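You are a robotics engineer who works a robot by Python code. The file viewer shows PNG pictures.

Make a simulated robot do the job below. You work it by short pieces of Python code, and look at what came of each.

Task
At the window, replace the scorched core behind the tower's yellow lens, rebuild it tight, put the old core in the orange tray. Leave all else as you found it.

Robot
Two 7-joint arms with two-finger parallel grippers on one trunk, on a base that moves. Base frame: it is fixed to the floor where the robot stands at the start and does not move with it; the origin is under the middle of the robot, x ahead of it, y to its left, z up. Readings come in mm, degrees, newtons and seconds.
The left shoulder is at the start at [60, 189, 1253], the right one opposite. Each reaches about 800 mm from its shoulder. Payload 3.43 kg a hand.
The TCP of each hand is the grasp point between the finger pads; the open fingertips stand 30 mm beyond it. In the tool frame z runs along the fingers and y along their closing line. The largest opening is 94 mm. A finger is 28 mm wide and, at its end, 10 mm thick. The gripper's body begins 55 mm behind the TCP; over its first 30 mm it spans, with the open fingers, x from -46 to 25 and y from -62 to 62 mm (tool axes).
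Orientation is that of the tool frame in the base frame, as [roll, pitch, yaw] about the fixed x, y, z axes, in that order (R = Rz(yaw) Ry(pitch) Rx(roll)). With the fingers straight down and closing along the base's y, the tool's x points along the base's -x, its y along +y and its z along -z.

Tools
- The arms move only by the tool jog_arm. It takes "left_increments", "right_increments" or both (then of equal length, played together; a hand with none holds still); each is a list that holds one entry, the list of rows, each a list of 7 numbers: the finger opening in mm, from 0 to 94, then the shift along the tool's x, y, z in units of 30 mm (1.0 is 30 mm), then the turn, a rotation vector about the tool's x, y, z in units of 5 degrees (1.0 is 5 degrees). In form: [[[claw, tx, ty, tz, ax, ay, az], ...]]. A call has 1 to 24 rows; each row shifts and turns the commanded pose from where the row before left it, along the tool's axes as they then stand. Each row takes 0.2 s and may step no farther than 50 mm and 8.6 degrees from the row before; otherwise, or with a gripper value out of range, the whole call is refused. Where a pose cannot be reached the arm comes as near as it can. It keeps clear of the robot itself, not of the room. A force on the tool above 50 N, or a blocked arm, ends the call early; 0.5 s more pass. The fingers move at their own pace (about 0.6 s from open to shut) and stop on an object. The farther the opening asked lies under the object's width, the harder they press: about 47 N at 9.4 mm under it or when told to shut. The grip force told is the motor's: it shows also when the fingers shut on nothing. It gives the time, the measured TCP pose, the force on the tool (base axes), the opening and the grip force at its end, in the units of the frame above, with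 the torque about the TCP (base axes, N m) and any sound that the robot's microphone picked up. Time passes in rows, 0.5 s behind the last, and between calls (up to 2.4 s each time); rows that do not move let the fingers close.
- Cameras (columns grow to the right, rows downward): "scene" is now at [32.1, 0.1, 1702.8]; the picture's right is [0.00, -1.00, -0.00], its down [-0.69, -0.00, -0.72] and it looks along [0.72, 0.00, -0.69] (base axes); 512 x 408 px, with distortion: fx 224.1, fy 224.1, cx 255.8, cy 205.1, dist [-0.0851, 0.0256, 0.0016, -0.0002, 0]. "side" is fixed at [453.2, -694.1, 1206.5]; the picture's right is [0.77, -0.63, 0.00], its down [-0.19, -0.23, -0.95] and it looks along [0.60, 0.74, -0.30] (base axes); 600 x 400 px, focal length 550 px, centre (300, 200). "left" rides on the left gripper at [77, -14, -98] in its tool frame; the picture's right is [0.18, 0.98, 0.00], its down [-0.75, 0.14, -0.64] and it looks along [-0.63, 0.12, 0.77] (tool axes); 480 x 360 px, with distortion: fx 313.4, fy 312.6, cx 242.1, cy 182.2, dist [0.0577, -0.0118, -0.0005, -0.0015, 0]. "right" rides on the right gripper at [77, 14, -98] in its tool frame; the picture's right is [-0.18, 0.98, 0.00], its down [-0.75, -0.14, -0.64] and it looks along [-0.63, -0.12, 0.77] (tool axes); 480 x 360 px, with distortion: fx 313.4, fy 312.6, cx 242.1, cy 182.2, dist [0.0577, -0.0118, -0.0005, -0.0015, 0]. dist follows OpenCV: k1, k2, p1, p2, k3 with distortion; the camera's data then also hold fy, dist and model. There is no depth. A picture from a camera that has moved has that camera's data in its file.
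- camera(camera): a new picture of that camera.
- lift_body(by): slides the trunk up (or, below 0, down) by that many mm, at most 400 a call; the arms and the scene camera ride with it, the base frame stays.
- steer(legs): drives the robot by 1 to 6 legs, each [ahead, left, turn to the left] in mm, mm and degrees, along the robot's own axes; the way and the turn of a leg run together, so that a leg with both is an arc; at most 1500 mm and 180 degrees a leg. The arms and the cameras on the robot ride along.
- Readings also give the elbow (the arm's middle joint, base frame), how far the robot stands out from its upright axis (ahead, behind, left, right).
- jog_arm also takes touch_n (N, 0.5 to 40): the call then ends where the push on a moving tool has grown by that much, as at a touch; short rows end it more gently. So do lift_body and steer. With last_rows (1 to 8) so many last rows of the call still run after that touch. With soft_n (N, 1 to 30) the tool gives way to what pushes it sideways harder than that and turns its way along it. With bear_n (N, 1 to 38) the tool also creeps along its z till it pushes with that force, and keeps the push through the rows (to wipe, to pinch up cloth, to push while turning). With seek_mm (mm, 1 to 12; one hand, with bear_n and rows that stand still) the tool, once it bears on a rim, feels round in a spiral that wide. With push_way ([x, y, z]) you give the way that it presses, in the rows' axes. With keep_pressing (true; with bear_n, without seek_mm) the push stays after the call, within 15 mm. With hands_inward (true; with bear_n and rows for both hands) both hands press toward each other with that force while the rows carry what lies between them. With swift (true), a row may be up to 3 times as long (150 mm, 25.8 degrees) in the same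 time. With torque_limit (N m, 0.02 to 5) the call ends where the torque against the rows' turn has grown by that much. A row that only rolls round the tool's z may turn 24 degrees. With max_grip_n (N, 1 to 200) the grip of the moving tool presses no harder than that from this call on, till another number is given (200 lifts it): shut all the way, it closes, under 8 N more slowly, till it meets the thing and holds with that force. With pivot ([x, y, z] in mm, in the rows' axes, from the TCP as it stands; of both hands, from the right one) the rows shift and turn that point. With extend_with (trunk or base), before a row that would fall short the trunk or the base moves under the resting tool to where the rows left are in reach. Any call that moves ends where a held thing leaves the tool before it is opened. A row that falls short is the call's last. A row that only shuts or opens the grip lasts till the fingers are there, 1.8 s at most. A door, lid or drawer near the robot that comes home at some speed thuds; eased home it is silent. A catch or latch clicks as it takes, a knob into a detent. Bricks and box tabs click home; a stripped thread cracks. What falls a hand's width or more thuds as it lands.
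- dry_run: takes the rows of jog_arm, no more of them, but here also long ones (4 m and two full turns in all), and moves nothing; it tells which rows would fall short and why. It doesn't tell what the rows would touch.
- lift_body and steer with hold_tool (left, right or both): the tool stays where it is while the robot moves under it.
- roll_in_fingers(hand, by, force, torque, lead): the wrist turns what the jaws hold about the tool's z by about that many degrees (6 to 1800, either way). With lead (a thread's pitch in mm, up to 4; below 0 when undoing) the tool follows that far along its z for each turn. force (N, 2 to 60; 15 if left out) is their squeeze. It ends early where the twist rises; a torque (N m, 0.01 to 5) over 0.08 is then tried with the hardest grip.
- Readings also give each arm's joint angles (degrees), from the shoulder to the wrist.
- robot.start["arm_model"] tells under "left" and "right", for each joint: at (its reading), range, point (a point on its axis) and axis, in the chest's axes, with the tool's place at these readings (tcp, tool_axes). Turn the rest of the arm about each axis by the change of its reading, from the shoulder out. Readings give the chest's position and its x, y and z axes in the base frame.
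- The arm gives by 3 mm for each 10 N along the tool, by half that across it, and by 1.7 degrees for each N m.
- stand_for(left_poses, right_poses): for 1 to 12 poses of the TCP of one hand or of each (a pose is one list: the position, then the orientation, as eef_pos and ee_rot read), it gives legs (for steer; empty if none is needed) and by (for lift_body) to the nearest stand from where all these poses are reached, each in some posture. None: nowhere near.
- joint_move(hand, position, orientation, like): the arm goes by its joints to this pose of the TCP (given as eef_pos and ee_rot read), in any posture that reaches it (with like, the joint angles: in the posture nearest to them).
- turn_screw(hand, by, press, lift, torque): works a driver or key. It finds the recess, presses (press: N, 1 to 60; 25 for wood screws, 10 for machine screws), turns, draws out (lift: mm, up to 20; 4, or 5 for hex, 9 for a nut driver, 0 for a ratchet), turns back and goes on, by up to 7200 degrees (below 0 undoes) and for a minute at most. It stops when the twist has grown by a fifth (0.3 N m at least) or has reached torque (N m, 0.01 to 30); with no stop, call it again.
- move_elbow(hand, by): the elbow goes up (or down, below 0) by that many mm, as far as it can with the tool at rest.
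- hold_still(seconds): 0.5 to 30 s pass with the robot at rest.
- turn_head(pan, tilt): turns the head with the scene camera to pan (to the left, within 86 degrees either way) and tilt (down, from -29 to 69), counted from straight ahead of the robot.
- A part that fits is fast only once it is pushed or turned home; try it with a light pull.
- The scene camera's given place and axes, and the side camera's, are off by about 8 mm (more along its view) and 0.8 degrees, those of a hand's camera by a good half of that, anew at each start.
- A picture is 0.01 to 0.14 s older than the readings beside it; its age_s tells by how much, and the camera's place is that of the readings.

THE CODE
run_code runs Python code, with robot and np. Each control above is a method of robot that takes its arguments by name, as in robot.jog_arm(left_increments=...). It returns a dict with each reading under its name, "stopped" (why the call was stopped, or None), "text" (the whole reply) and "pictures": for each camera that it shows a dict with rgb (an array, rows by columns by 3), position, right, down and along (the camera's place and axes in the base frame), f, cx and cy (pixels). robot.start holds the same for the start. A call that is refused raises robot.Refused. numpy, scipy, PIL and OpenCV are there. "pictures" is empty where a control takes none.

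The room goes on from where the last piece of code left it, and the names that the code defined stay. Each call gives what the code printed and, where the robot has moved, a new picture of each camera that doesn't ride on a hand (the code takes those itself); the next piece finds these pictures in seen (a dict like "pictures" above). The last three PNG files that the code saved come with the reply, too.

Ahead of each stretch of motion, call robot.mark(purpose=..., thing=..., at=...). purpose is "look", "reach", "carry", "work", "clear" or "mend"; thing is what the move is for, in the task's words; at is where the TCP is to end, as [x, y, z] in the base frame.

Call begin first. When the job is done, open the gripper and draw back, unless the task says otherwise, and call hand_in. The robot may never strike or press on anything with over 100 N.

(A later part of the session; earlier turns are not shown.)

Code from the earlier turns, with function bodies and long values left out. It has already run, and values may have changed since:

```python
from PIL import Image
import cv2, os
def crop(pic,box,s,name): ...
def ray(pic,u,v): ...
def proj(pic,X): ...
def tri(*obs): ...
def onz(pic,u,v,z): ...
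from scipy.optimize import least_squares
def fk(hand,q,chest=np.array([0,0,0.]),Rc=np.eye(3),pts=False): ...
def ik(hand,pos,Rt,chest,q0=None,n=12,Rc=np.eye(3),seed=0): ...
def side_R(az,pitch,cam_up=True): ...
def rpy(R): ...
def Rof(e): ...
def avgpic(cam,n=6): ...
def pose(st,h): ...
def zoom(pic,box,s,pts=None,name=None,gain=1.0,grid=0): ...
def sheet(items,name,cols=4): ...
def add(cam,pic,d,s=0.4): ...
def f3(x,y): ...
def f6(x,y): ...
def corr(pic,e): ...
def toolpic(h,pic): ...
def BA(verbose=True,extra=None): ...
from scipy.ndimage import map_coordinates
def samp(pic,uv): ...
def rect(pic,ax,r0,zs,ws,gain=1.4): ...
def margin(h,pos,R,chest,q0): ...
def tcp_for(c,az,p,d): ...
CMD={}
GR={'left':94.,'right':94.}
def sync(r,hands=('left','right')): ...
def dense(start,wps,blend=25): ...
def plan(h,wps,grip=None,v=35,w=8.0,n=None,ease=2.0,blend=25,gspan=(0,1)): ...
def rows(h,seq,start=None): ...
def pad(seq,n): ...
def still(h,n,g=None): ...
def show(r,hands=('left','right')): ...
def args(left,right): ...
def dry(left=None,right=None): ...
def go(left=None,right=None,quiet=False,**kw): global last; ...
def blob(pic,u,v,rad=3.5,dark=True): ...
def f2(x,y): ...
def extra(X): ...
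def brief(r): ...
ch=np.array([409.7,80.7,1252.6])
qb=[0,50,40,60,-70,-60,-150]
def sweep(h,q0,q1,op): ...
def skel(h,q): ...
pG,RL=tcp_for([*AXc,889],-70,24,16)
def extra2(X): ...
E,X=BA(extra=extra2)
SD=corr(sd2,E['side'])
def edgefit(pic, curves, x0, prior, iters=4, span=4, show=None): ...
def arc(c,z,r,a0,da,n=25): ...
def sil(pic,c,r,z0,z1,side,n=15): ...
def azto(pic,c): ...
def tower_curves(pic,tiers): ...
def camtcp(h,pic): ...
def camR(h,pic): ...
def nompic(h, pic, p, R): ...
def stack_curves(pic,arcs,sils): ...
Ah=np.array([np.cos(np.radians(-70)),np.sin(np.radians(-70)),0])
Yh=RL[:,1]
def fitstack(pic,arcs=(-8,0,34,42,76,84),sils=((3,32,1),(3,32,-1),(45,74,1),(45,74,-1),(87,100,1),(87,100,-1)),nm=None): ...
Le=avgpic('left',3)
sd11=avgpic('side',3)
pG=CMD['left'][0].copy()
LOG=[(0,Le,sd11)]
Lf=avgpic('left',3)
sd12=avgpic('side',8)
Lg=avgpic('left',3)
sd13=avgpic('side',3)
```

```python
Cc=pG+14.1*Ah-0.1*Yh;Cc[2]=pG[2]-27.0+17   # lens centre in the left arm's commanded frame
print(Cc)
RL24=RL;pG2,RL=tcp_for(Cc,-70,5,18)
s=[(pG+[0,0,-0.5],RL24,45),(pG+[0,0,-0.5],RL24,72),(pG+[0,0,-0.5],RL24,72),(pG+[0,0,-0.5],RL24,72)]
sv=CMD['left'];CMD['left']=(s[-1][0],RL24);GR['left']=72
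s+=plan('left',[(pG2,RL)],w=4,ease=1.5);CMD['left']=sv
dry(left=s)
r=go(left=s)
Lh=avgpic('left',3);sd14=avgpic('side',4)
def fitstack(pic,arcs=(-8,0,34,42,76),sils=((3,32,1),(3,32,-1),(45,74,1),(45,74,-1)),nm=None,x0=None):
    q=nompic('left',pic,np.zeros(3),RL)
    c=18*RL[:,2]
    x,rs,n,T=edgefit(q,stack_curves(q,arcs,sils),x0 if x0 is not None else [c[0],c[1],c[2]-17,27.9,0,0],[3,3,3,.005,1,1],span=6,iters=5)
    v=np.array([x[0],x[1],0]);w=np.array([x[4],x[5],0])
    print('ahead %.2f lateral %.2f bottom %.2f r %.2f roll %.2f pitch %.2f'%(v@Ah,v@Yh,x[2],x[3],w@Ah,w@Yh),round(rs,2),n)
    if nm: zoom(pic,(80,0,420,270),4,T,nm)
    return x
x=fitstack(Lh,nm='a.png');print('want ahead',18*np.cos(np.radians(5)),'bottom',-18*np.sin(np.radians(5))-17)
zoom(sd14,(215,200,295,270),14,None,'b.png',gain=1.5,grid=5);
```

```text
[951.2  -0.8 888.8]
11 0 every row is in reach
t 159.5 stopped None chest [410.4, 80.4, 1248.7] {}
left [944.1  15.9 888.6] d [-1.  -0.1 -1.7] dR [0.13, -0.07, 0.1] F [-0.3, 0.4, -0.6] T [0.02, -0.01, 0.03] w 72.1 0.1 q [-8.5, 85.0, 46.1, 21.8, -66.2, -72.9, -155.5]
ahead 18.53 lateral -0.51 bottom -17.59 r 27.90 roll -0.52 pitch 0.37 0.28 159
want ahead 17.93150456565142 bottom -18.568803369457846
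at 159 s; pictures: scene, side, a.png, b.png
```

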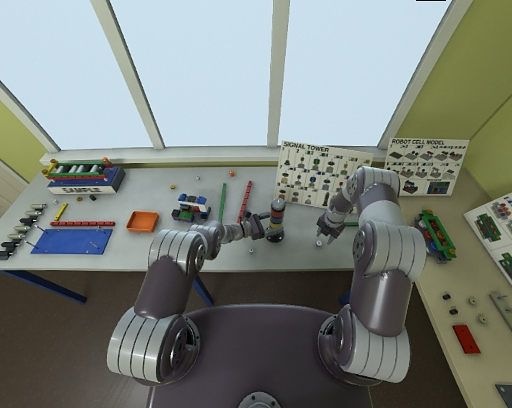

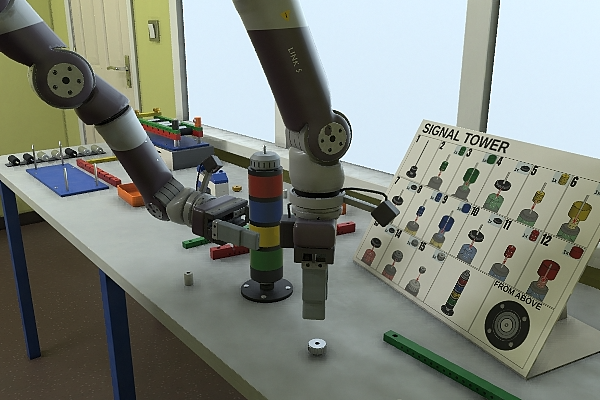

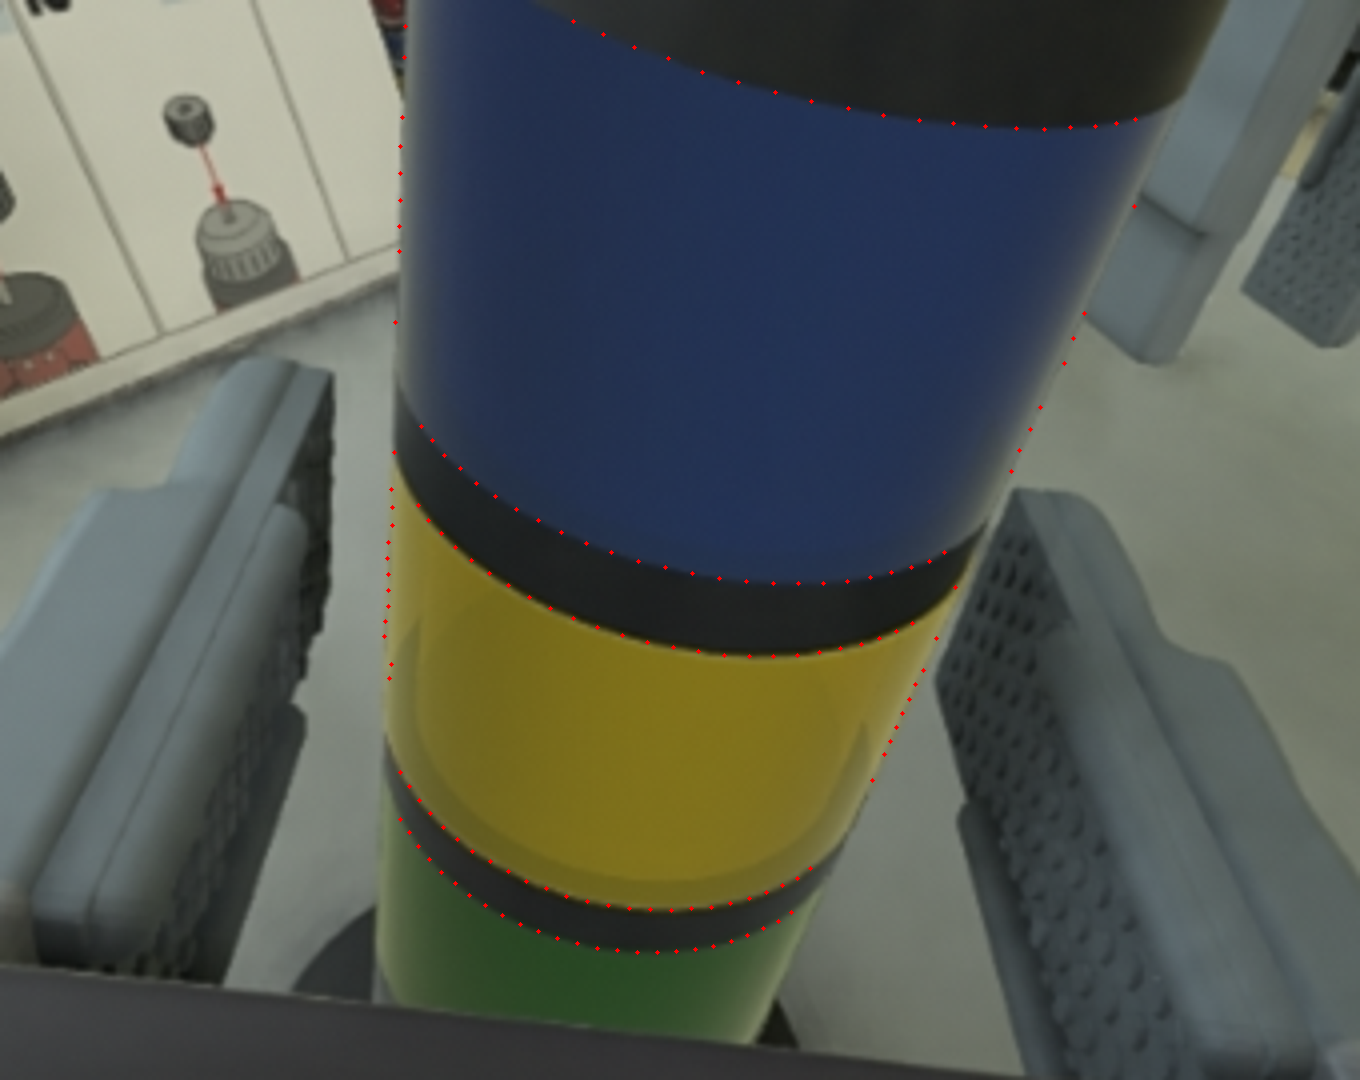

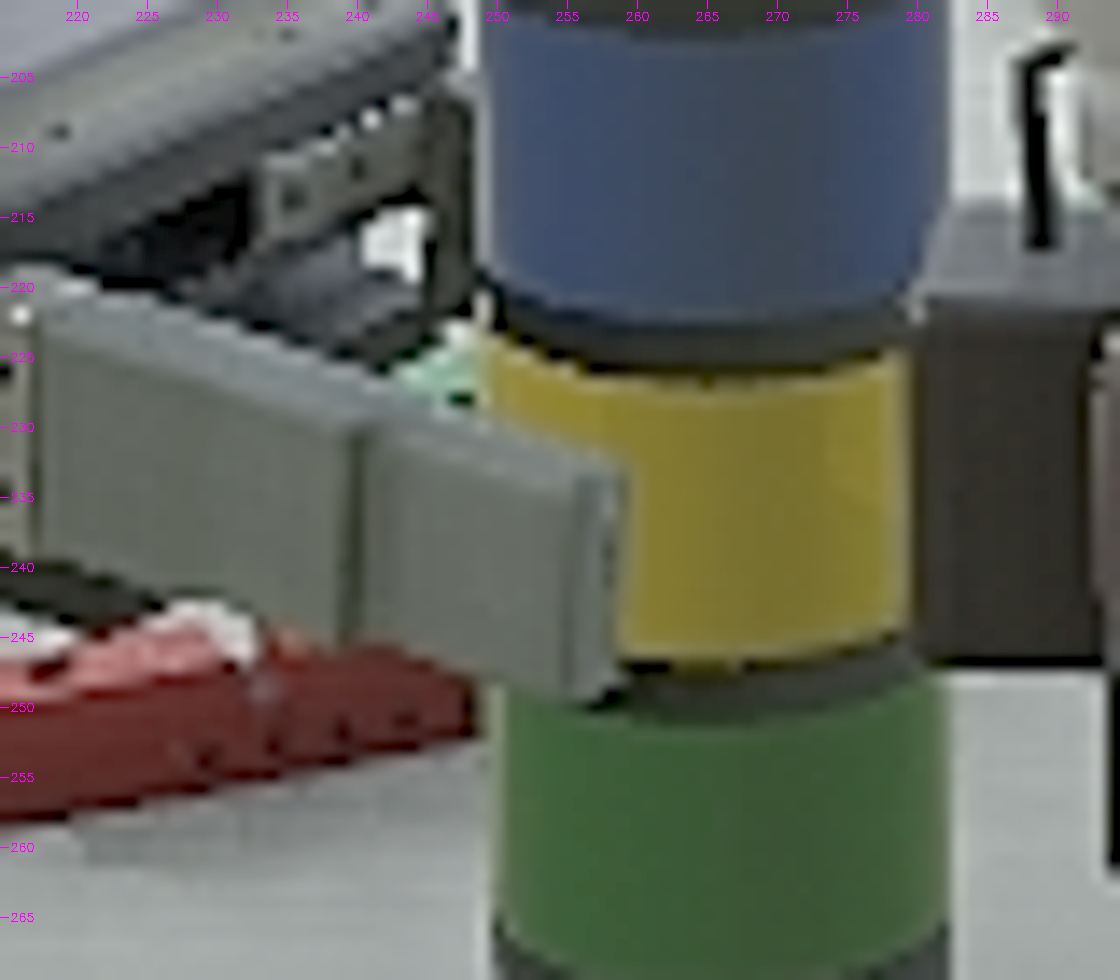

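```python
def onplane(pic,u,v,p0,n):
    o,d=ray(pic,u,v);return o+d*((p0-o)@n)/(d@n)
c0=np.array([949.5,0.5,0])
for u,v in ((259.4,232.3),(259,248.2),(249.3,229.6)): 
    q=onplane(SD,u,v,c0+37.4*Yh,Yh);print(q,(q-c0)@Ah)
x,rs,n,T=edgefit(SD,tower_curves(SD,(-1,0,1,2)),[949.5,0.5,872,27.8,34],[.01,.01,5,1,1]);print(x)
pG=CMD['left'][0]+np.array([0,0,1.2])-0.4*Yh
r=go(left=[(pG,RL,62)]+[(pG,RL,45)]*7,max_grip_n=22)
Li=avgpic('left',4);sd15=avgpic('side',4);x=fitstack(Li,nm='a.png');LOG=[(0,Li,sd15)]
zoom(sd15,(215,200,295,270),14,None,'b.png',gain=1.5,grid=5);
```

```text
[919.3 -25.8 901. ] 14.34280599442628
[918.8 -24.4 873.6] 12.927038187081001
[912.6  -7.3 901.7] -5.275253848579846
[949.5   0.5 871.   27.3  34. ]
t 161.9 stopped None chest [410.3, 80.6, 1248.7] {'left_mean force': [-0.17, 0.92, 0.45], 'right_mean force': [-0.14, -0.21, 0.1]}
left [944.8  15.8 892.1] d [-0.7 -0.3  0.6] dR [0.19, 0.07, 0.1] F [-0.6, 2.2, 1.4] T [-0.01, -0.03, 0.02] w 54.9 22.5 q [-8.5, 84.1, 46.7, 22.2, -66.1, -72.7, -155.4]
ahead 18.32 lateral -0.25 bottom -19.57 r 27.90 roll -0.49 pitch 0.08 0.24 165
at 162 s; pictures: scene, side, a.png, b.png
```

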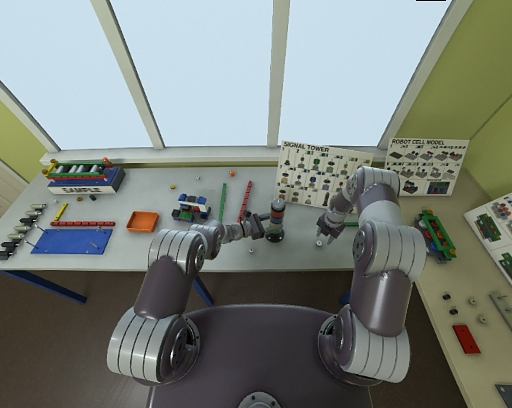

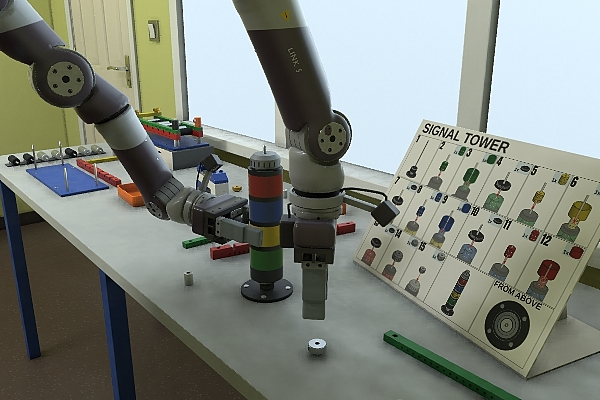

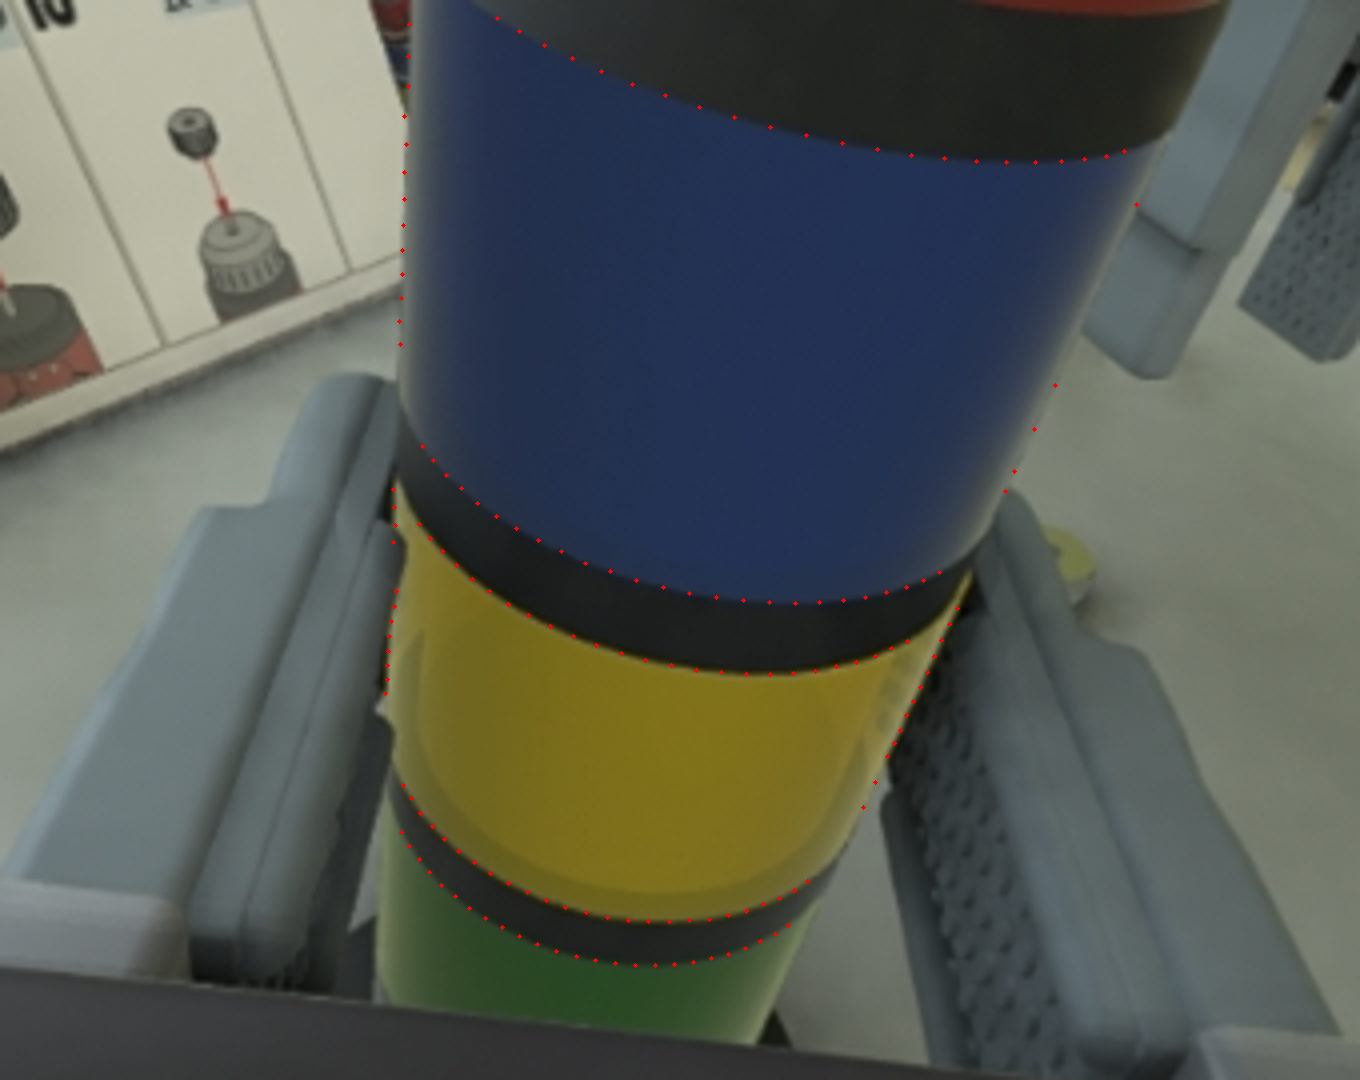

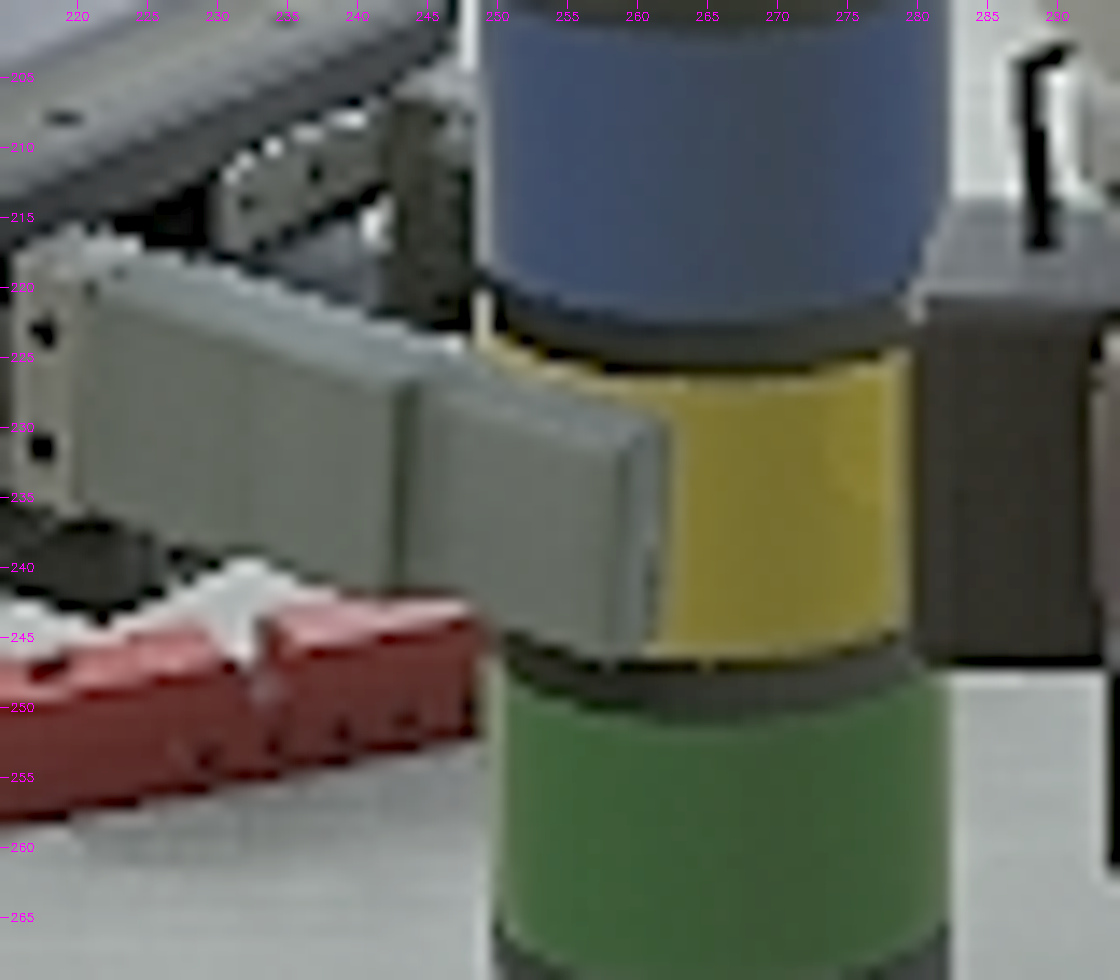

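```python
robot.mark(purpose="carry",thing="yellow lens with the tiers above it",at=[945,120,1075])
r=go(left=plan('left',[(pG+[0,0,12],RL)],n=4,ease=1)+[(pG+[0,0,12],RL,45)]*2,touch_n=9)
Lj=avgpic('left',3);sd16=avgpic('side',4);LOG.append((12,Lj,sd16));xS=x
x=fitstack(Lj,arcs=(0,34,42,76),nm='a.png',x0=xS)
zoom(sd16,(215,125,305,275),7,None,'b.png',gain=1.4,grid=10);
```

```text
t 163.3 stopped None chest [410.6, 80.3, 1248.7] {'left_mean force': [0.19, 0.23, -2.32], 'right_mean force': [-0.12, -0.07, 0.04]}
left [944.5  16.9 903.3] d [-1.   0.8 -0.2] dR [0.28, 0.12, -0.1] F [0.1, 0.0, -1.6] T [0.03, 0.02, 0.01] w 54.9 22.8 q [-8.5, 80.2, 49.2, 23.9, -66.2, -72.8, -155.7]
ahead 18.18 lateral -0.21 bottom -19.56 r 27.90 roll -0.15 pitch 0.17 0.21 136
at 163 s; pictures: scene, side, a.png, b.png
```

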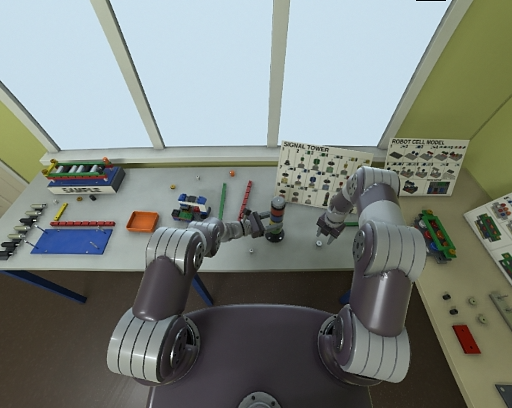

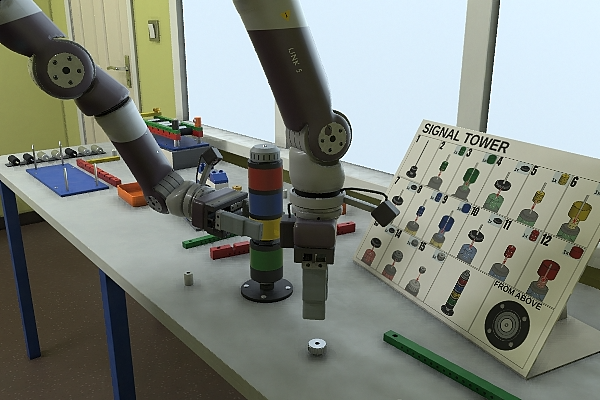

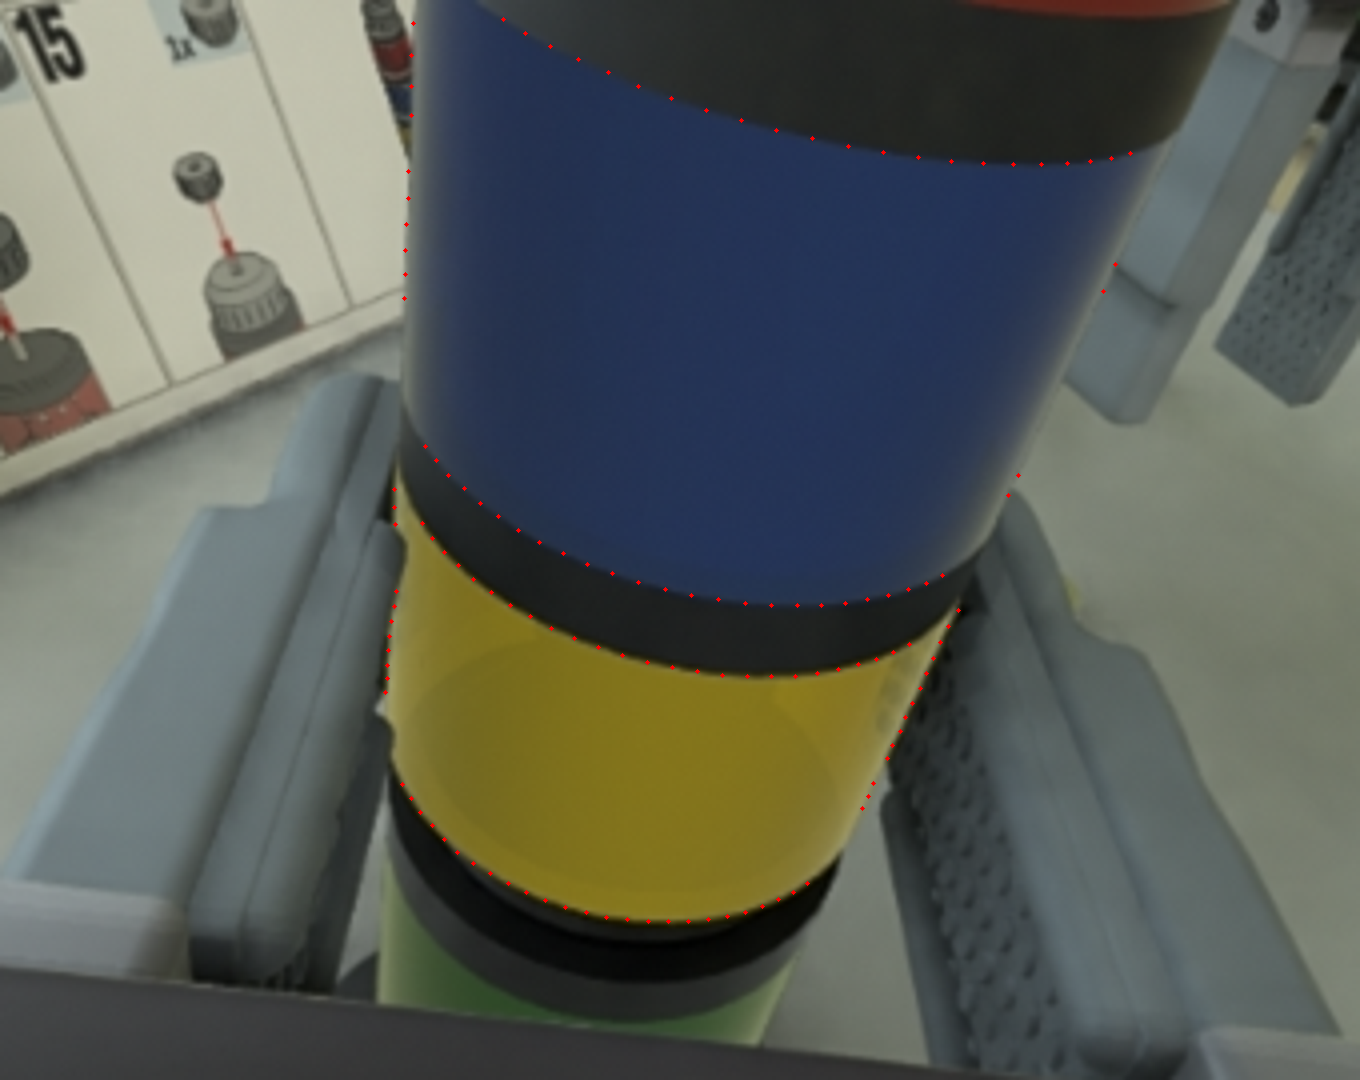

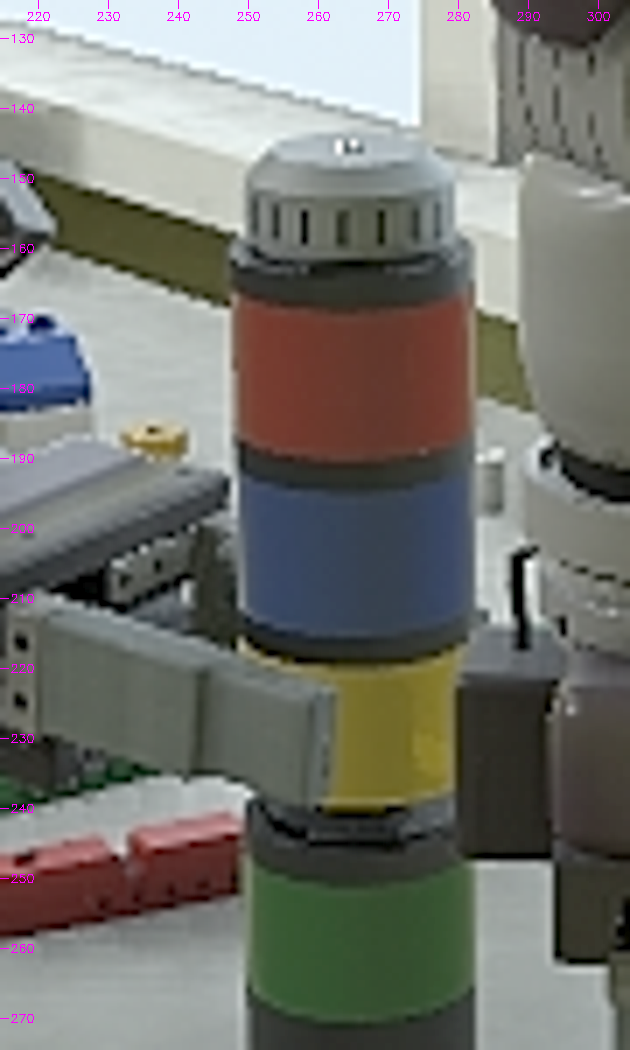

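```python
s=plan('left',[(pG+[0,0,122],RL)],n=24,ease=1.5);dry(left=s)
r=go(left=s,touch_n=8)
Lk=avgpic('left',4);sd17=avgpic('side',4);LOG.append((122,Lk,sd17))
x=fitstack(Lk,arcs=(0,34,42,76),x0=xS);zoom(Lk,(0,0,480,360),3,None,'a.png')
zoom(sd17,(205,55,315,275),5,None,'b.png',gain=1.4,grid=10);
```

```text
24 0 every row is in reach
t 168.4 stopped None chest [410.0, 80.6, 1248.7] {}
left [ 944.7   16.3 1013.3] d [-0.8  0.2 -0.2] dR [0.27, 0.13, 0.1] F [-2.7, 1.3, -2.1] T [0.03, -0.04, -0.05] w 54.9 23.3 q [-8.6, 50.5, 63.2, 38.6, -66.4, -72.4, -154.7]
ahead 18.19 lateral -0.20 bottom -19.30 r 27.90 roll -0.27 pitch 0.63 0.13 147
at 168 s; pictures: scene, side, a.png, b.png
```

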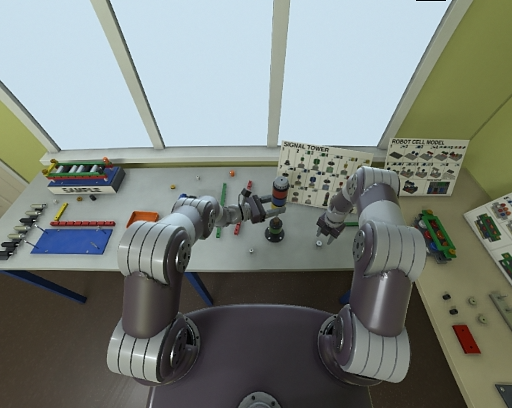

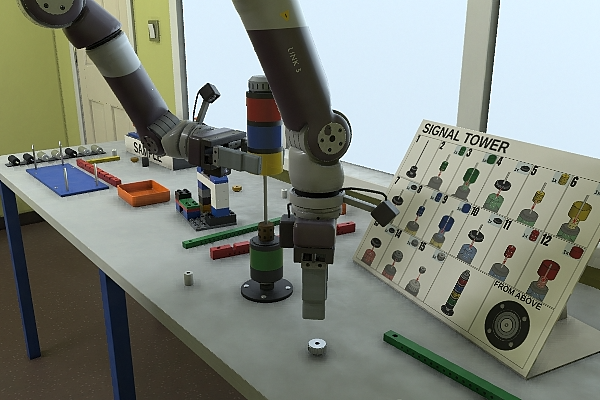

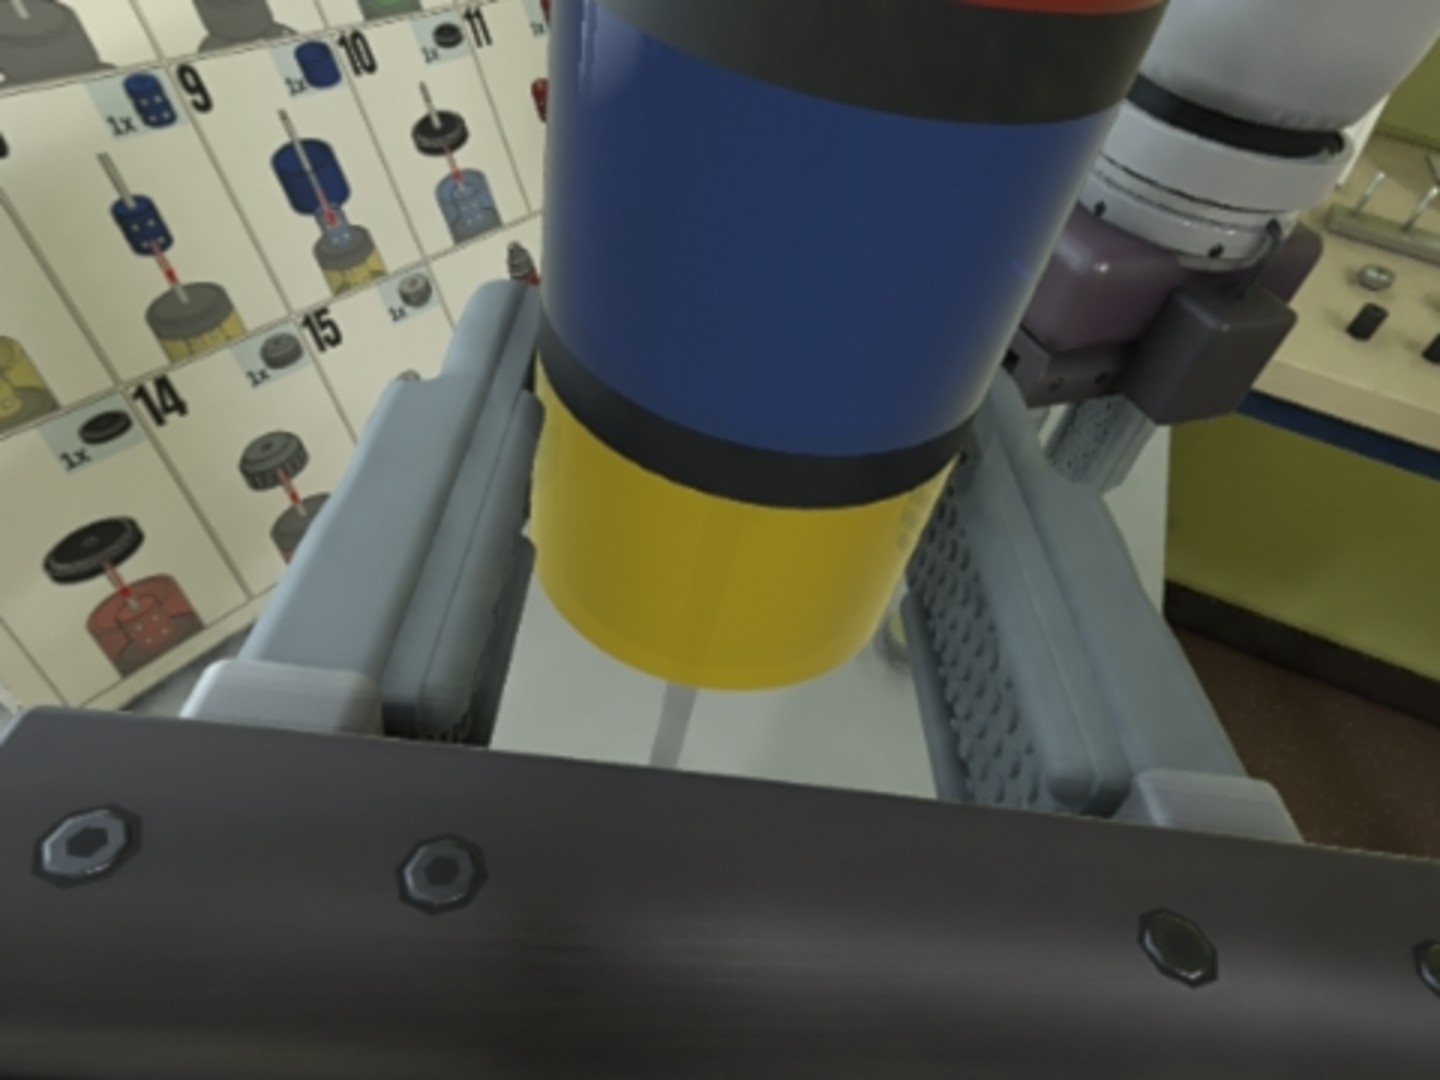

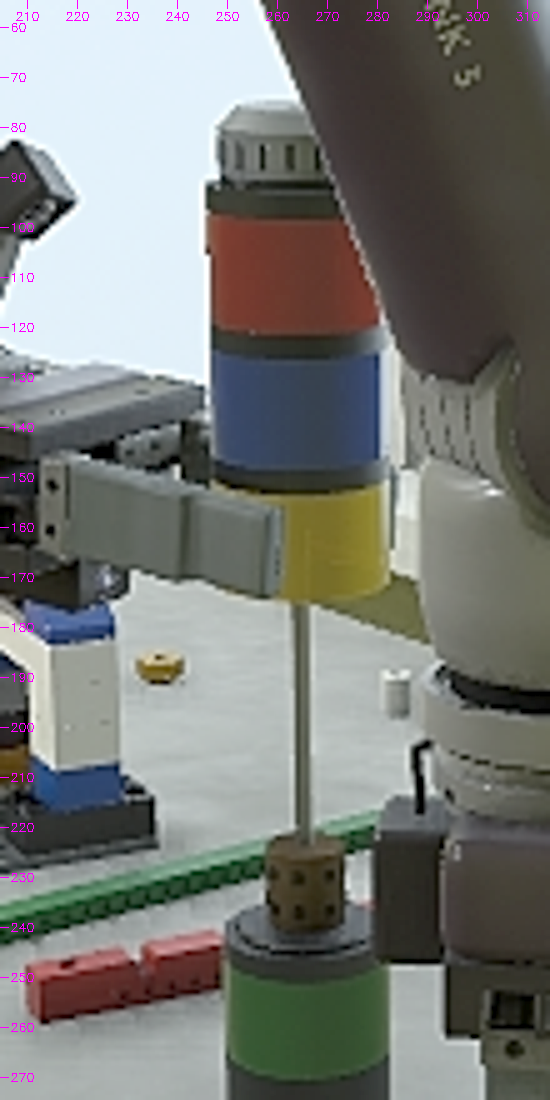

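```python
r=robot.hold_still(seconds=1.0);show(r,['left'])
Lk2=avgpic('left',4)
def rodline(pic,rows_=range(233,250)):
    g=cv2.GaussianBlur(pic['rgb'].astype(np.float32).mean(2),(0,0),0.6);o=[]
    for v in rows_:
        u0=int(round(225-(v-240)*0.25));seg=g[v,u0-14:u0+15];d=np.diff(seg);us=np.arange(u0-14,u0+14)+.5
        a=d.argmin();b=d.argmax();wa=np.clip(-d,0,None)*(np.abs(np.arange(len(d))-a)<=2);wb=np.clip(d,0,None)*(np.abs(np.arange(len(d))-b)<=2)
        o.append((v,(wa@us)/wa.sum(),(wb@us)/wb.sum()))
    o=np.array(o);return [round(np.polyval(np.polyfit(o[:,0],y,1),240),2) for y in((o[:,1]+o[:,2])/2,o[:,2]-o[:,1])]
print(rodline(Lk),rodline(Lk2))
def shift(a,b,box):
    x0,y0,x1,y1=box
    A=a['rgb'].astype(np.float32).mean(2);B=b['rgb'].astype(np.float32).mean(2)
    A=cv2.GaussianBlur(A,(0,0),.8);B=cv2.GaussianBlur(B,(0,0),.8)
    ys,xs=np.mgrid[y0:y1,x0:x1].astype(float);t=A[y0:y1,x0:x1];t=(t-t.mean())/t.std()
    def f(d):
        w=map_coordinates(B,[ys+d[1],xs+d[0]],order=3,mode='nearest');return ((w-w.mean())/w.std()-t).ravel()
    m=cv2.matchTemplate(B[max(y0-12,0):y1+12,max(x0-12,0):x1+12],A[y0:y1,x0:x1],cv2.TM_CCOEFF_NORMED);k=np.unravel_index(m.argmax(),m.shape)
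    d0=np.array([k[1]-min(12,x0),k[0]-min(12,y0)],float)
    s=least_squares(f,d0+.01,diff_step=None,x_scale=1,loss='soft_l1',f_scale=.3,jac=lambda d:np.stack([(f(d+[.05,0])-f(d-[.05,0]))/.1,(f(d+[0,.05])-f(d-[0,.05]))/.1],1));return np.round(s.x,2).tolist()
for nm,box in (('disc1',(200,125,310,165)),('disc2',(250,3,360,35)),('ylens',(200,205,290,227))):
    print(nm,[shift(Li,p,box) for p in (Lj,Lk,Lk2)])
```

```text
t 169.4 stopped None chest [410.0, 80.6, 1248.7] {'left_mean force': [-2.5, 0.95, -2.37], 'right_mean force': [0.02, 0.12, -0.15]}
left [ 944.8   16.3 1013.4] d [-0.7  0.2 -0.1] dR [0.27, 0.13, 0.1] F [-2.8, 0.3, -1.8] T [0.04, -0.03, -0.02] w 54.9 23.0 q [-8.6, 50.5, 63.2, 38.6, -66.4, -72.4, -154.7]
[np.float64(224.26), np.float64(9.82)] [np.float64(224.11), np.float64(9.86)]
disc1 [[0.9, 0.61], [0.58, 1.14], [0.59, 1.14]]
disc2 [[0.62, 0.5], [0.36, 0.66], [0.36, 0.68]]
ylens [[-10.88, -4.19], [3.67, -23.52], [1.6, -18.73]]
at 169 s; pictures: scene, side
```

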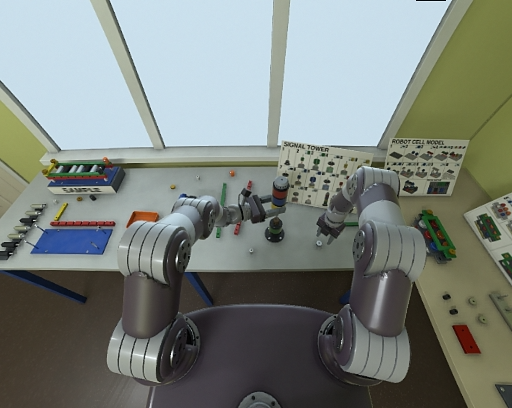

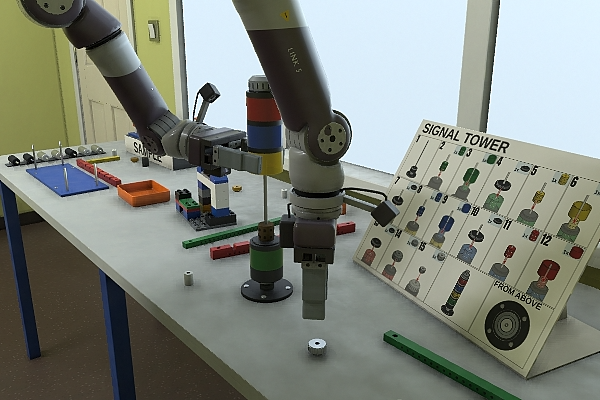

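```python
OFF=np.array([-0.75,0.3,0])
s=[(pG+OFF+[0,0,122.5],RL,45),(pG+OFF+[0,0,124.5],RL,45)]
sv=CMD['left'];CMD['left']=(s[-1][0],RL)
s+=plan('left',[(pG+OFF+[0,0,180],RL,10),(pG+OFF+[0,105,180],RL)],n=22,ease=4);CMD['left']=sv
print(np.array([x[0]-pG for x in s]).T);dry(left=s)
r=go(left=s)
Ll=avgpic('left',4);sd18=avgpic('side',4)
for nm,box in (('disc1',(200,125,310,165)),('disc2',(250,3,360,35))): print(nm,shift(Lk2,Ll,box))
zoom(sd18,(150,20,310,275),5,None,'b.png',gain=1.4,grid=10);
```

```text
[[ -0.8  -0.8  -0.8  -0.8  -0.8  -0.8  -0.8  -0.8  -0.8  -0.8  -0.8  -0.8  -0.8  -0.8  -0.8  -0.8  -0.8  -0.8  -0.8  -0.8  -0.8  -0.8  -0.8  -0.8]
 [  0.3   0.3   0.3   0.3   0.3   0.3   0.3   0.3   0.3   1.9   9.5  18.2  26.9  35.6  44.4  53.1  61.8  70.5  79.2  87.9  95.5 100.9 104.2 105.3]
 [122.5 124.5 125.6 128.9 134.3 141.9 150.6 159.3 168.  176.4 180.  180.  180.  180.  180.  180.  180.  180.  180.  180.  180.  180.  180.  180. ]]
24 0 every row is in reach
t 174.3 stopped None chest [410.6, 80.9, 1248.7] {}
left [ 943.3  121.5 1070.3] d [-1.4  0.1 -1.2] dR [0.26, 0.15, 0.1] F [-0.1, 0.1, -1.3] T [0.05, 0.0, 0.03] w 54.9 22.5 q [6.4, 36.6, 66.4, 46.9, -80.6, -78.6, -150.3]
disc1 [0.02, 0.03]
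disc2 [2.01, 0.47]
at 174 s; pictures: scene, side, b.png
```

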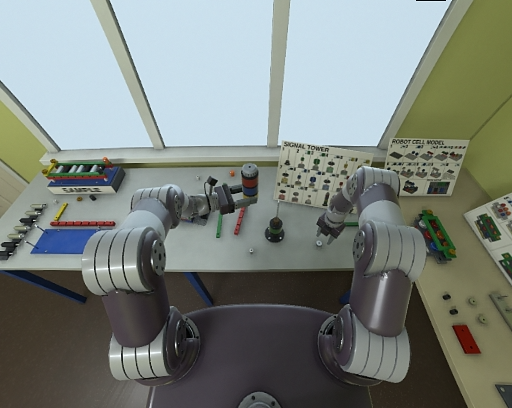

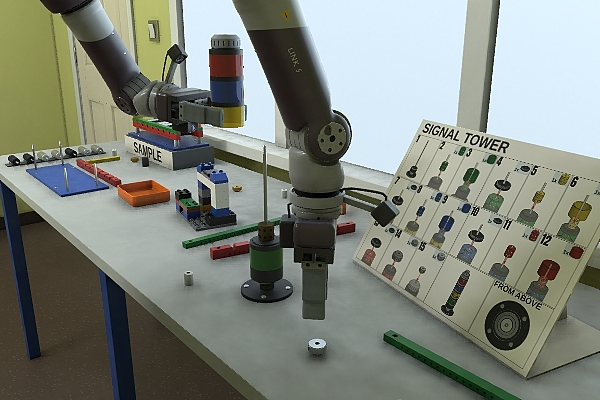

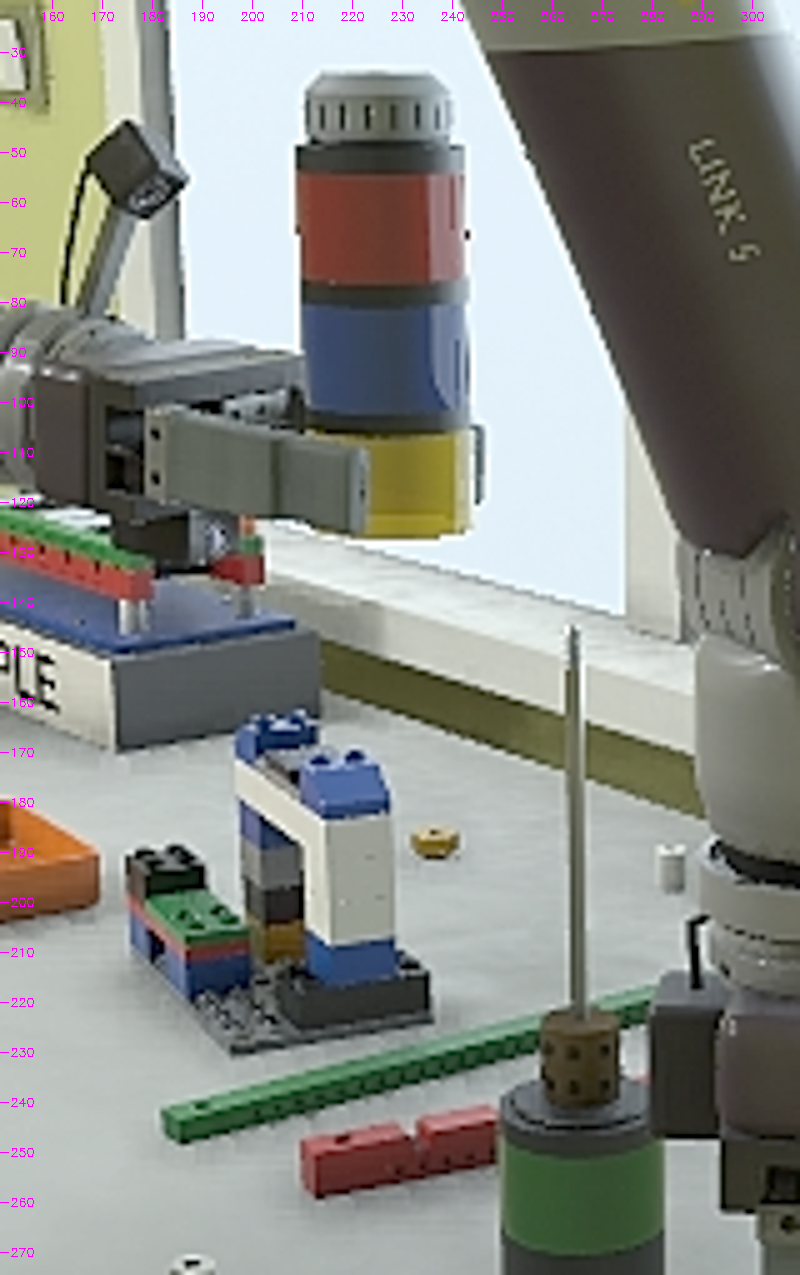

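```python
AXc=np.array([949.5,0.5])
def core_curves(pic,topfull=True,bot=True,sils=True):
    def cv_(x):
        c=x[:2];a0=azto(pic,c);o=[arc(c,x[2]+x[4],x[3],a0+180,70)]
        if topfull:o.append(arc(c,x[2]+x[4],x[3],a0,70))
        if bot:o.append(arc(c,x[2],x[3],a0,60))
        if sils:o+=[sil(pic,c,x[3],x[2]+3,x[2]+x[4]-3,s_) for s_ in(1,-1)]
        return o
    return cv_
q=corr(sd18,E['side'])
x,rs,n,T=edgefit(q,core_curves(q),[949.5,0.5,874,13,26],[.3,.3,3,1,3],span=2.5);print(x,rs,n)
zoom(sd18,(245,212,285,252),20,T,'b.png',gain=1.6,grid=5)
pC,RR_=tcp_for([*AXc,896.8],70,32,17);preR=(pC-80*RR_[:,2],RR_)
m,q1R=margin('right',*preR,ch,qb);print(m,q1R)
robot.mark(purpose="reach",thing="scorched core",at=pC.round().tolist())
r=robot.joint_move(hand='right',position=preR[0].tolist(),orientation=rpy(RR_).tolist(),like=q1R.tolist());last=r
CMD['right']=preR;show(r)
Ri=avgpic('right',3);Lm=avgpic('left',3)
print('stack',shift(Lk2,Lm,(200,125,310,165)),shift(Ll,Lm,(250,3,360,35)))
zoom(Ri,(0,0,480,360),3,None,'a.png');
```

```text
[949.7   0.4 875.   13.2  26.6] 0.11497384880465003 94
20 [  18.6   50.7   50.7   54.1 -103.3  -60.6 -151.5]
t 176.6 stopped None chest [410.3, 80.7, 1248.7] {}
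left [ 942.8  121.8 1070.4] d [-1.9  0.4 -1.1] dR [0.27, 0.15, 0.2] F [0.7, -0.5, -2.0] T [0.04, 0.03, 0.06] w 54.9 22.5 q [6.4, 36.6, 66.4, 47.0, -80.6, -78.6, -150.3]
right [920.5 -78.5 948.7] d [-0.9 -1.7  0.5] dR [-0.17, 0.12, -0.02] F [-0.2, 0.1, -0.2] T [0.01, -0.02, 0.01] w 43.7 0.2 q [18.5, 57.7, 31.0, 72.3, -100.2, -59.2, -157.9]
stack [-0.11, -0.03] [-0.04, -0.01]
at 177 s; pictures: scene, side, b.png, a.png
```

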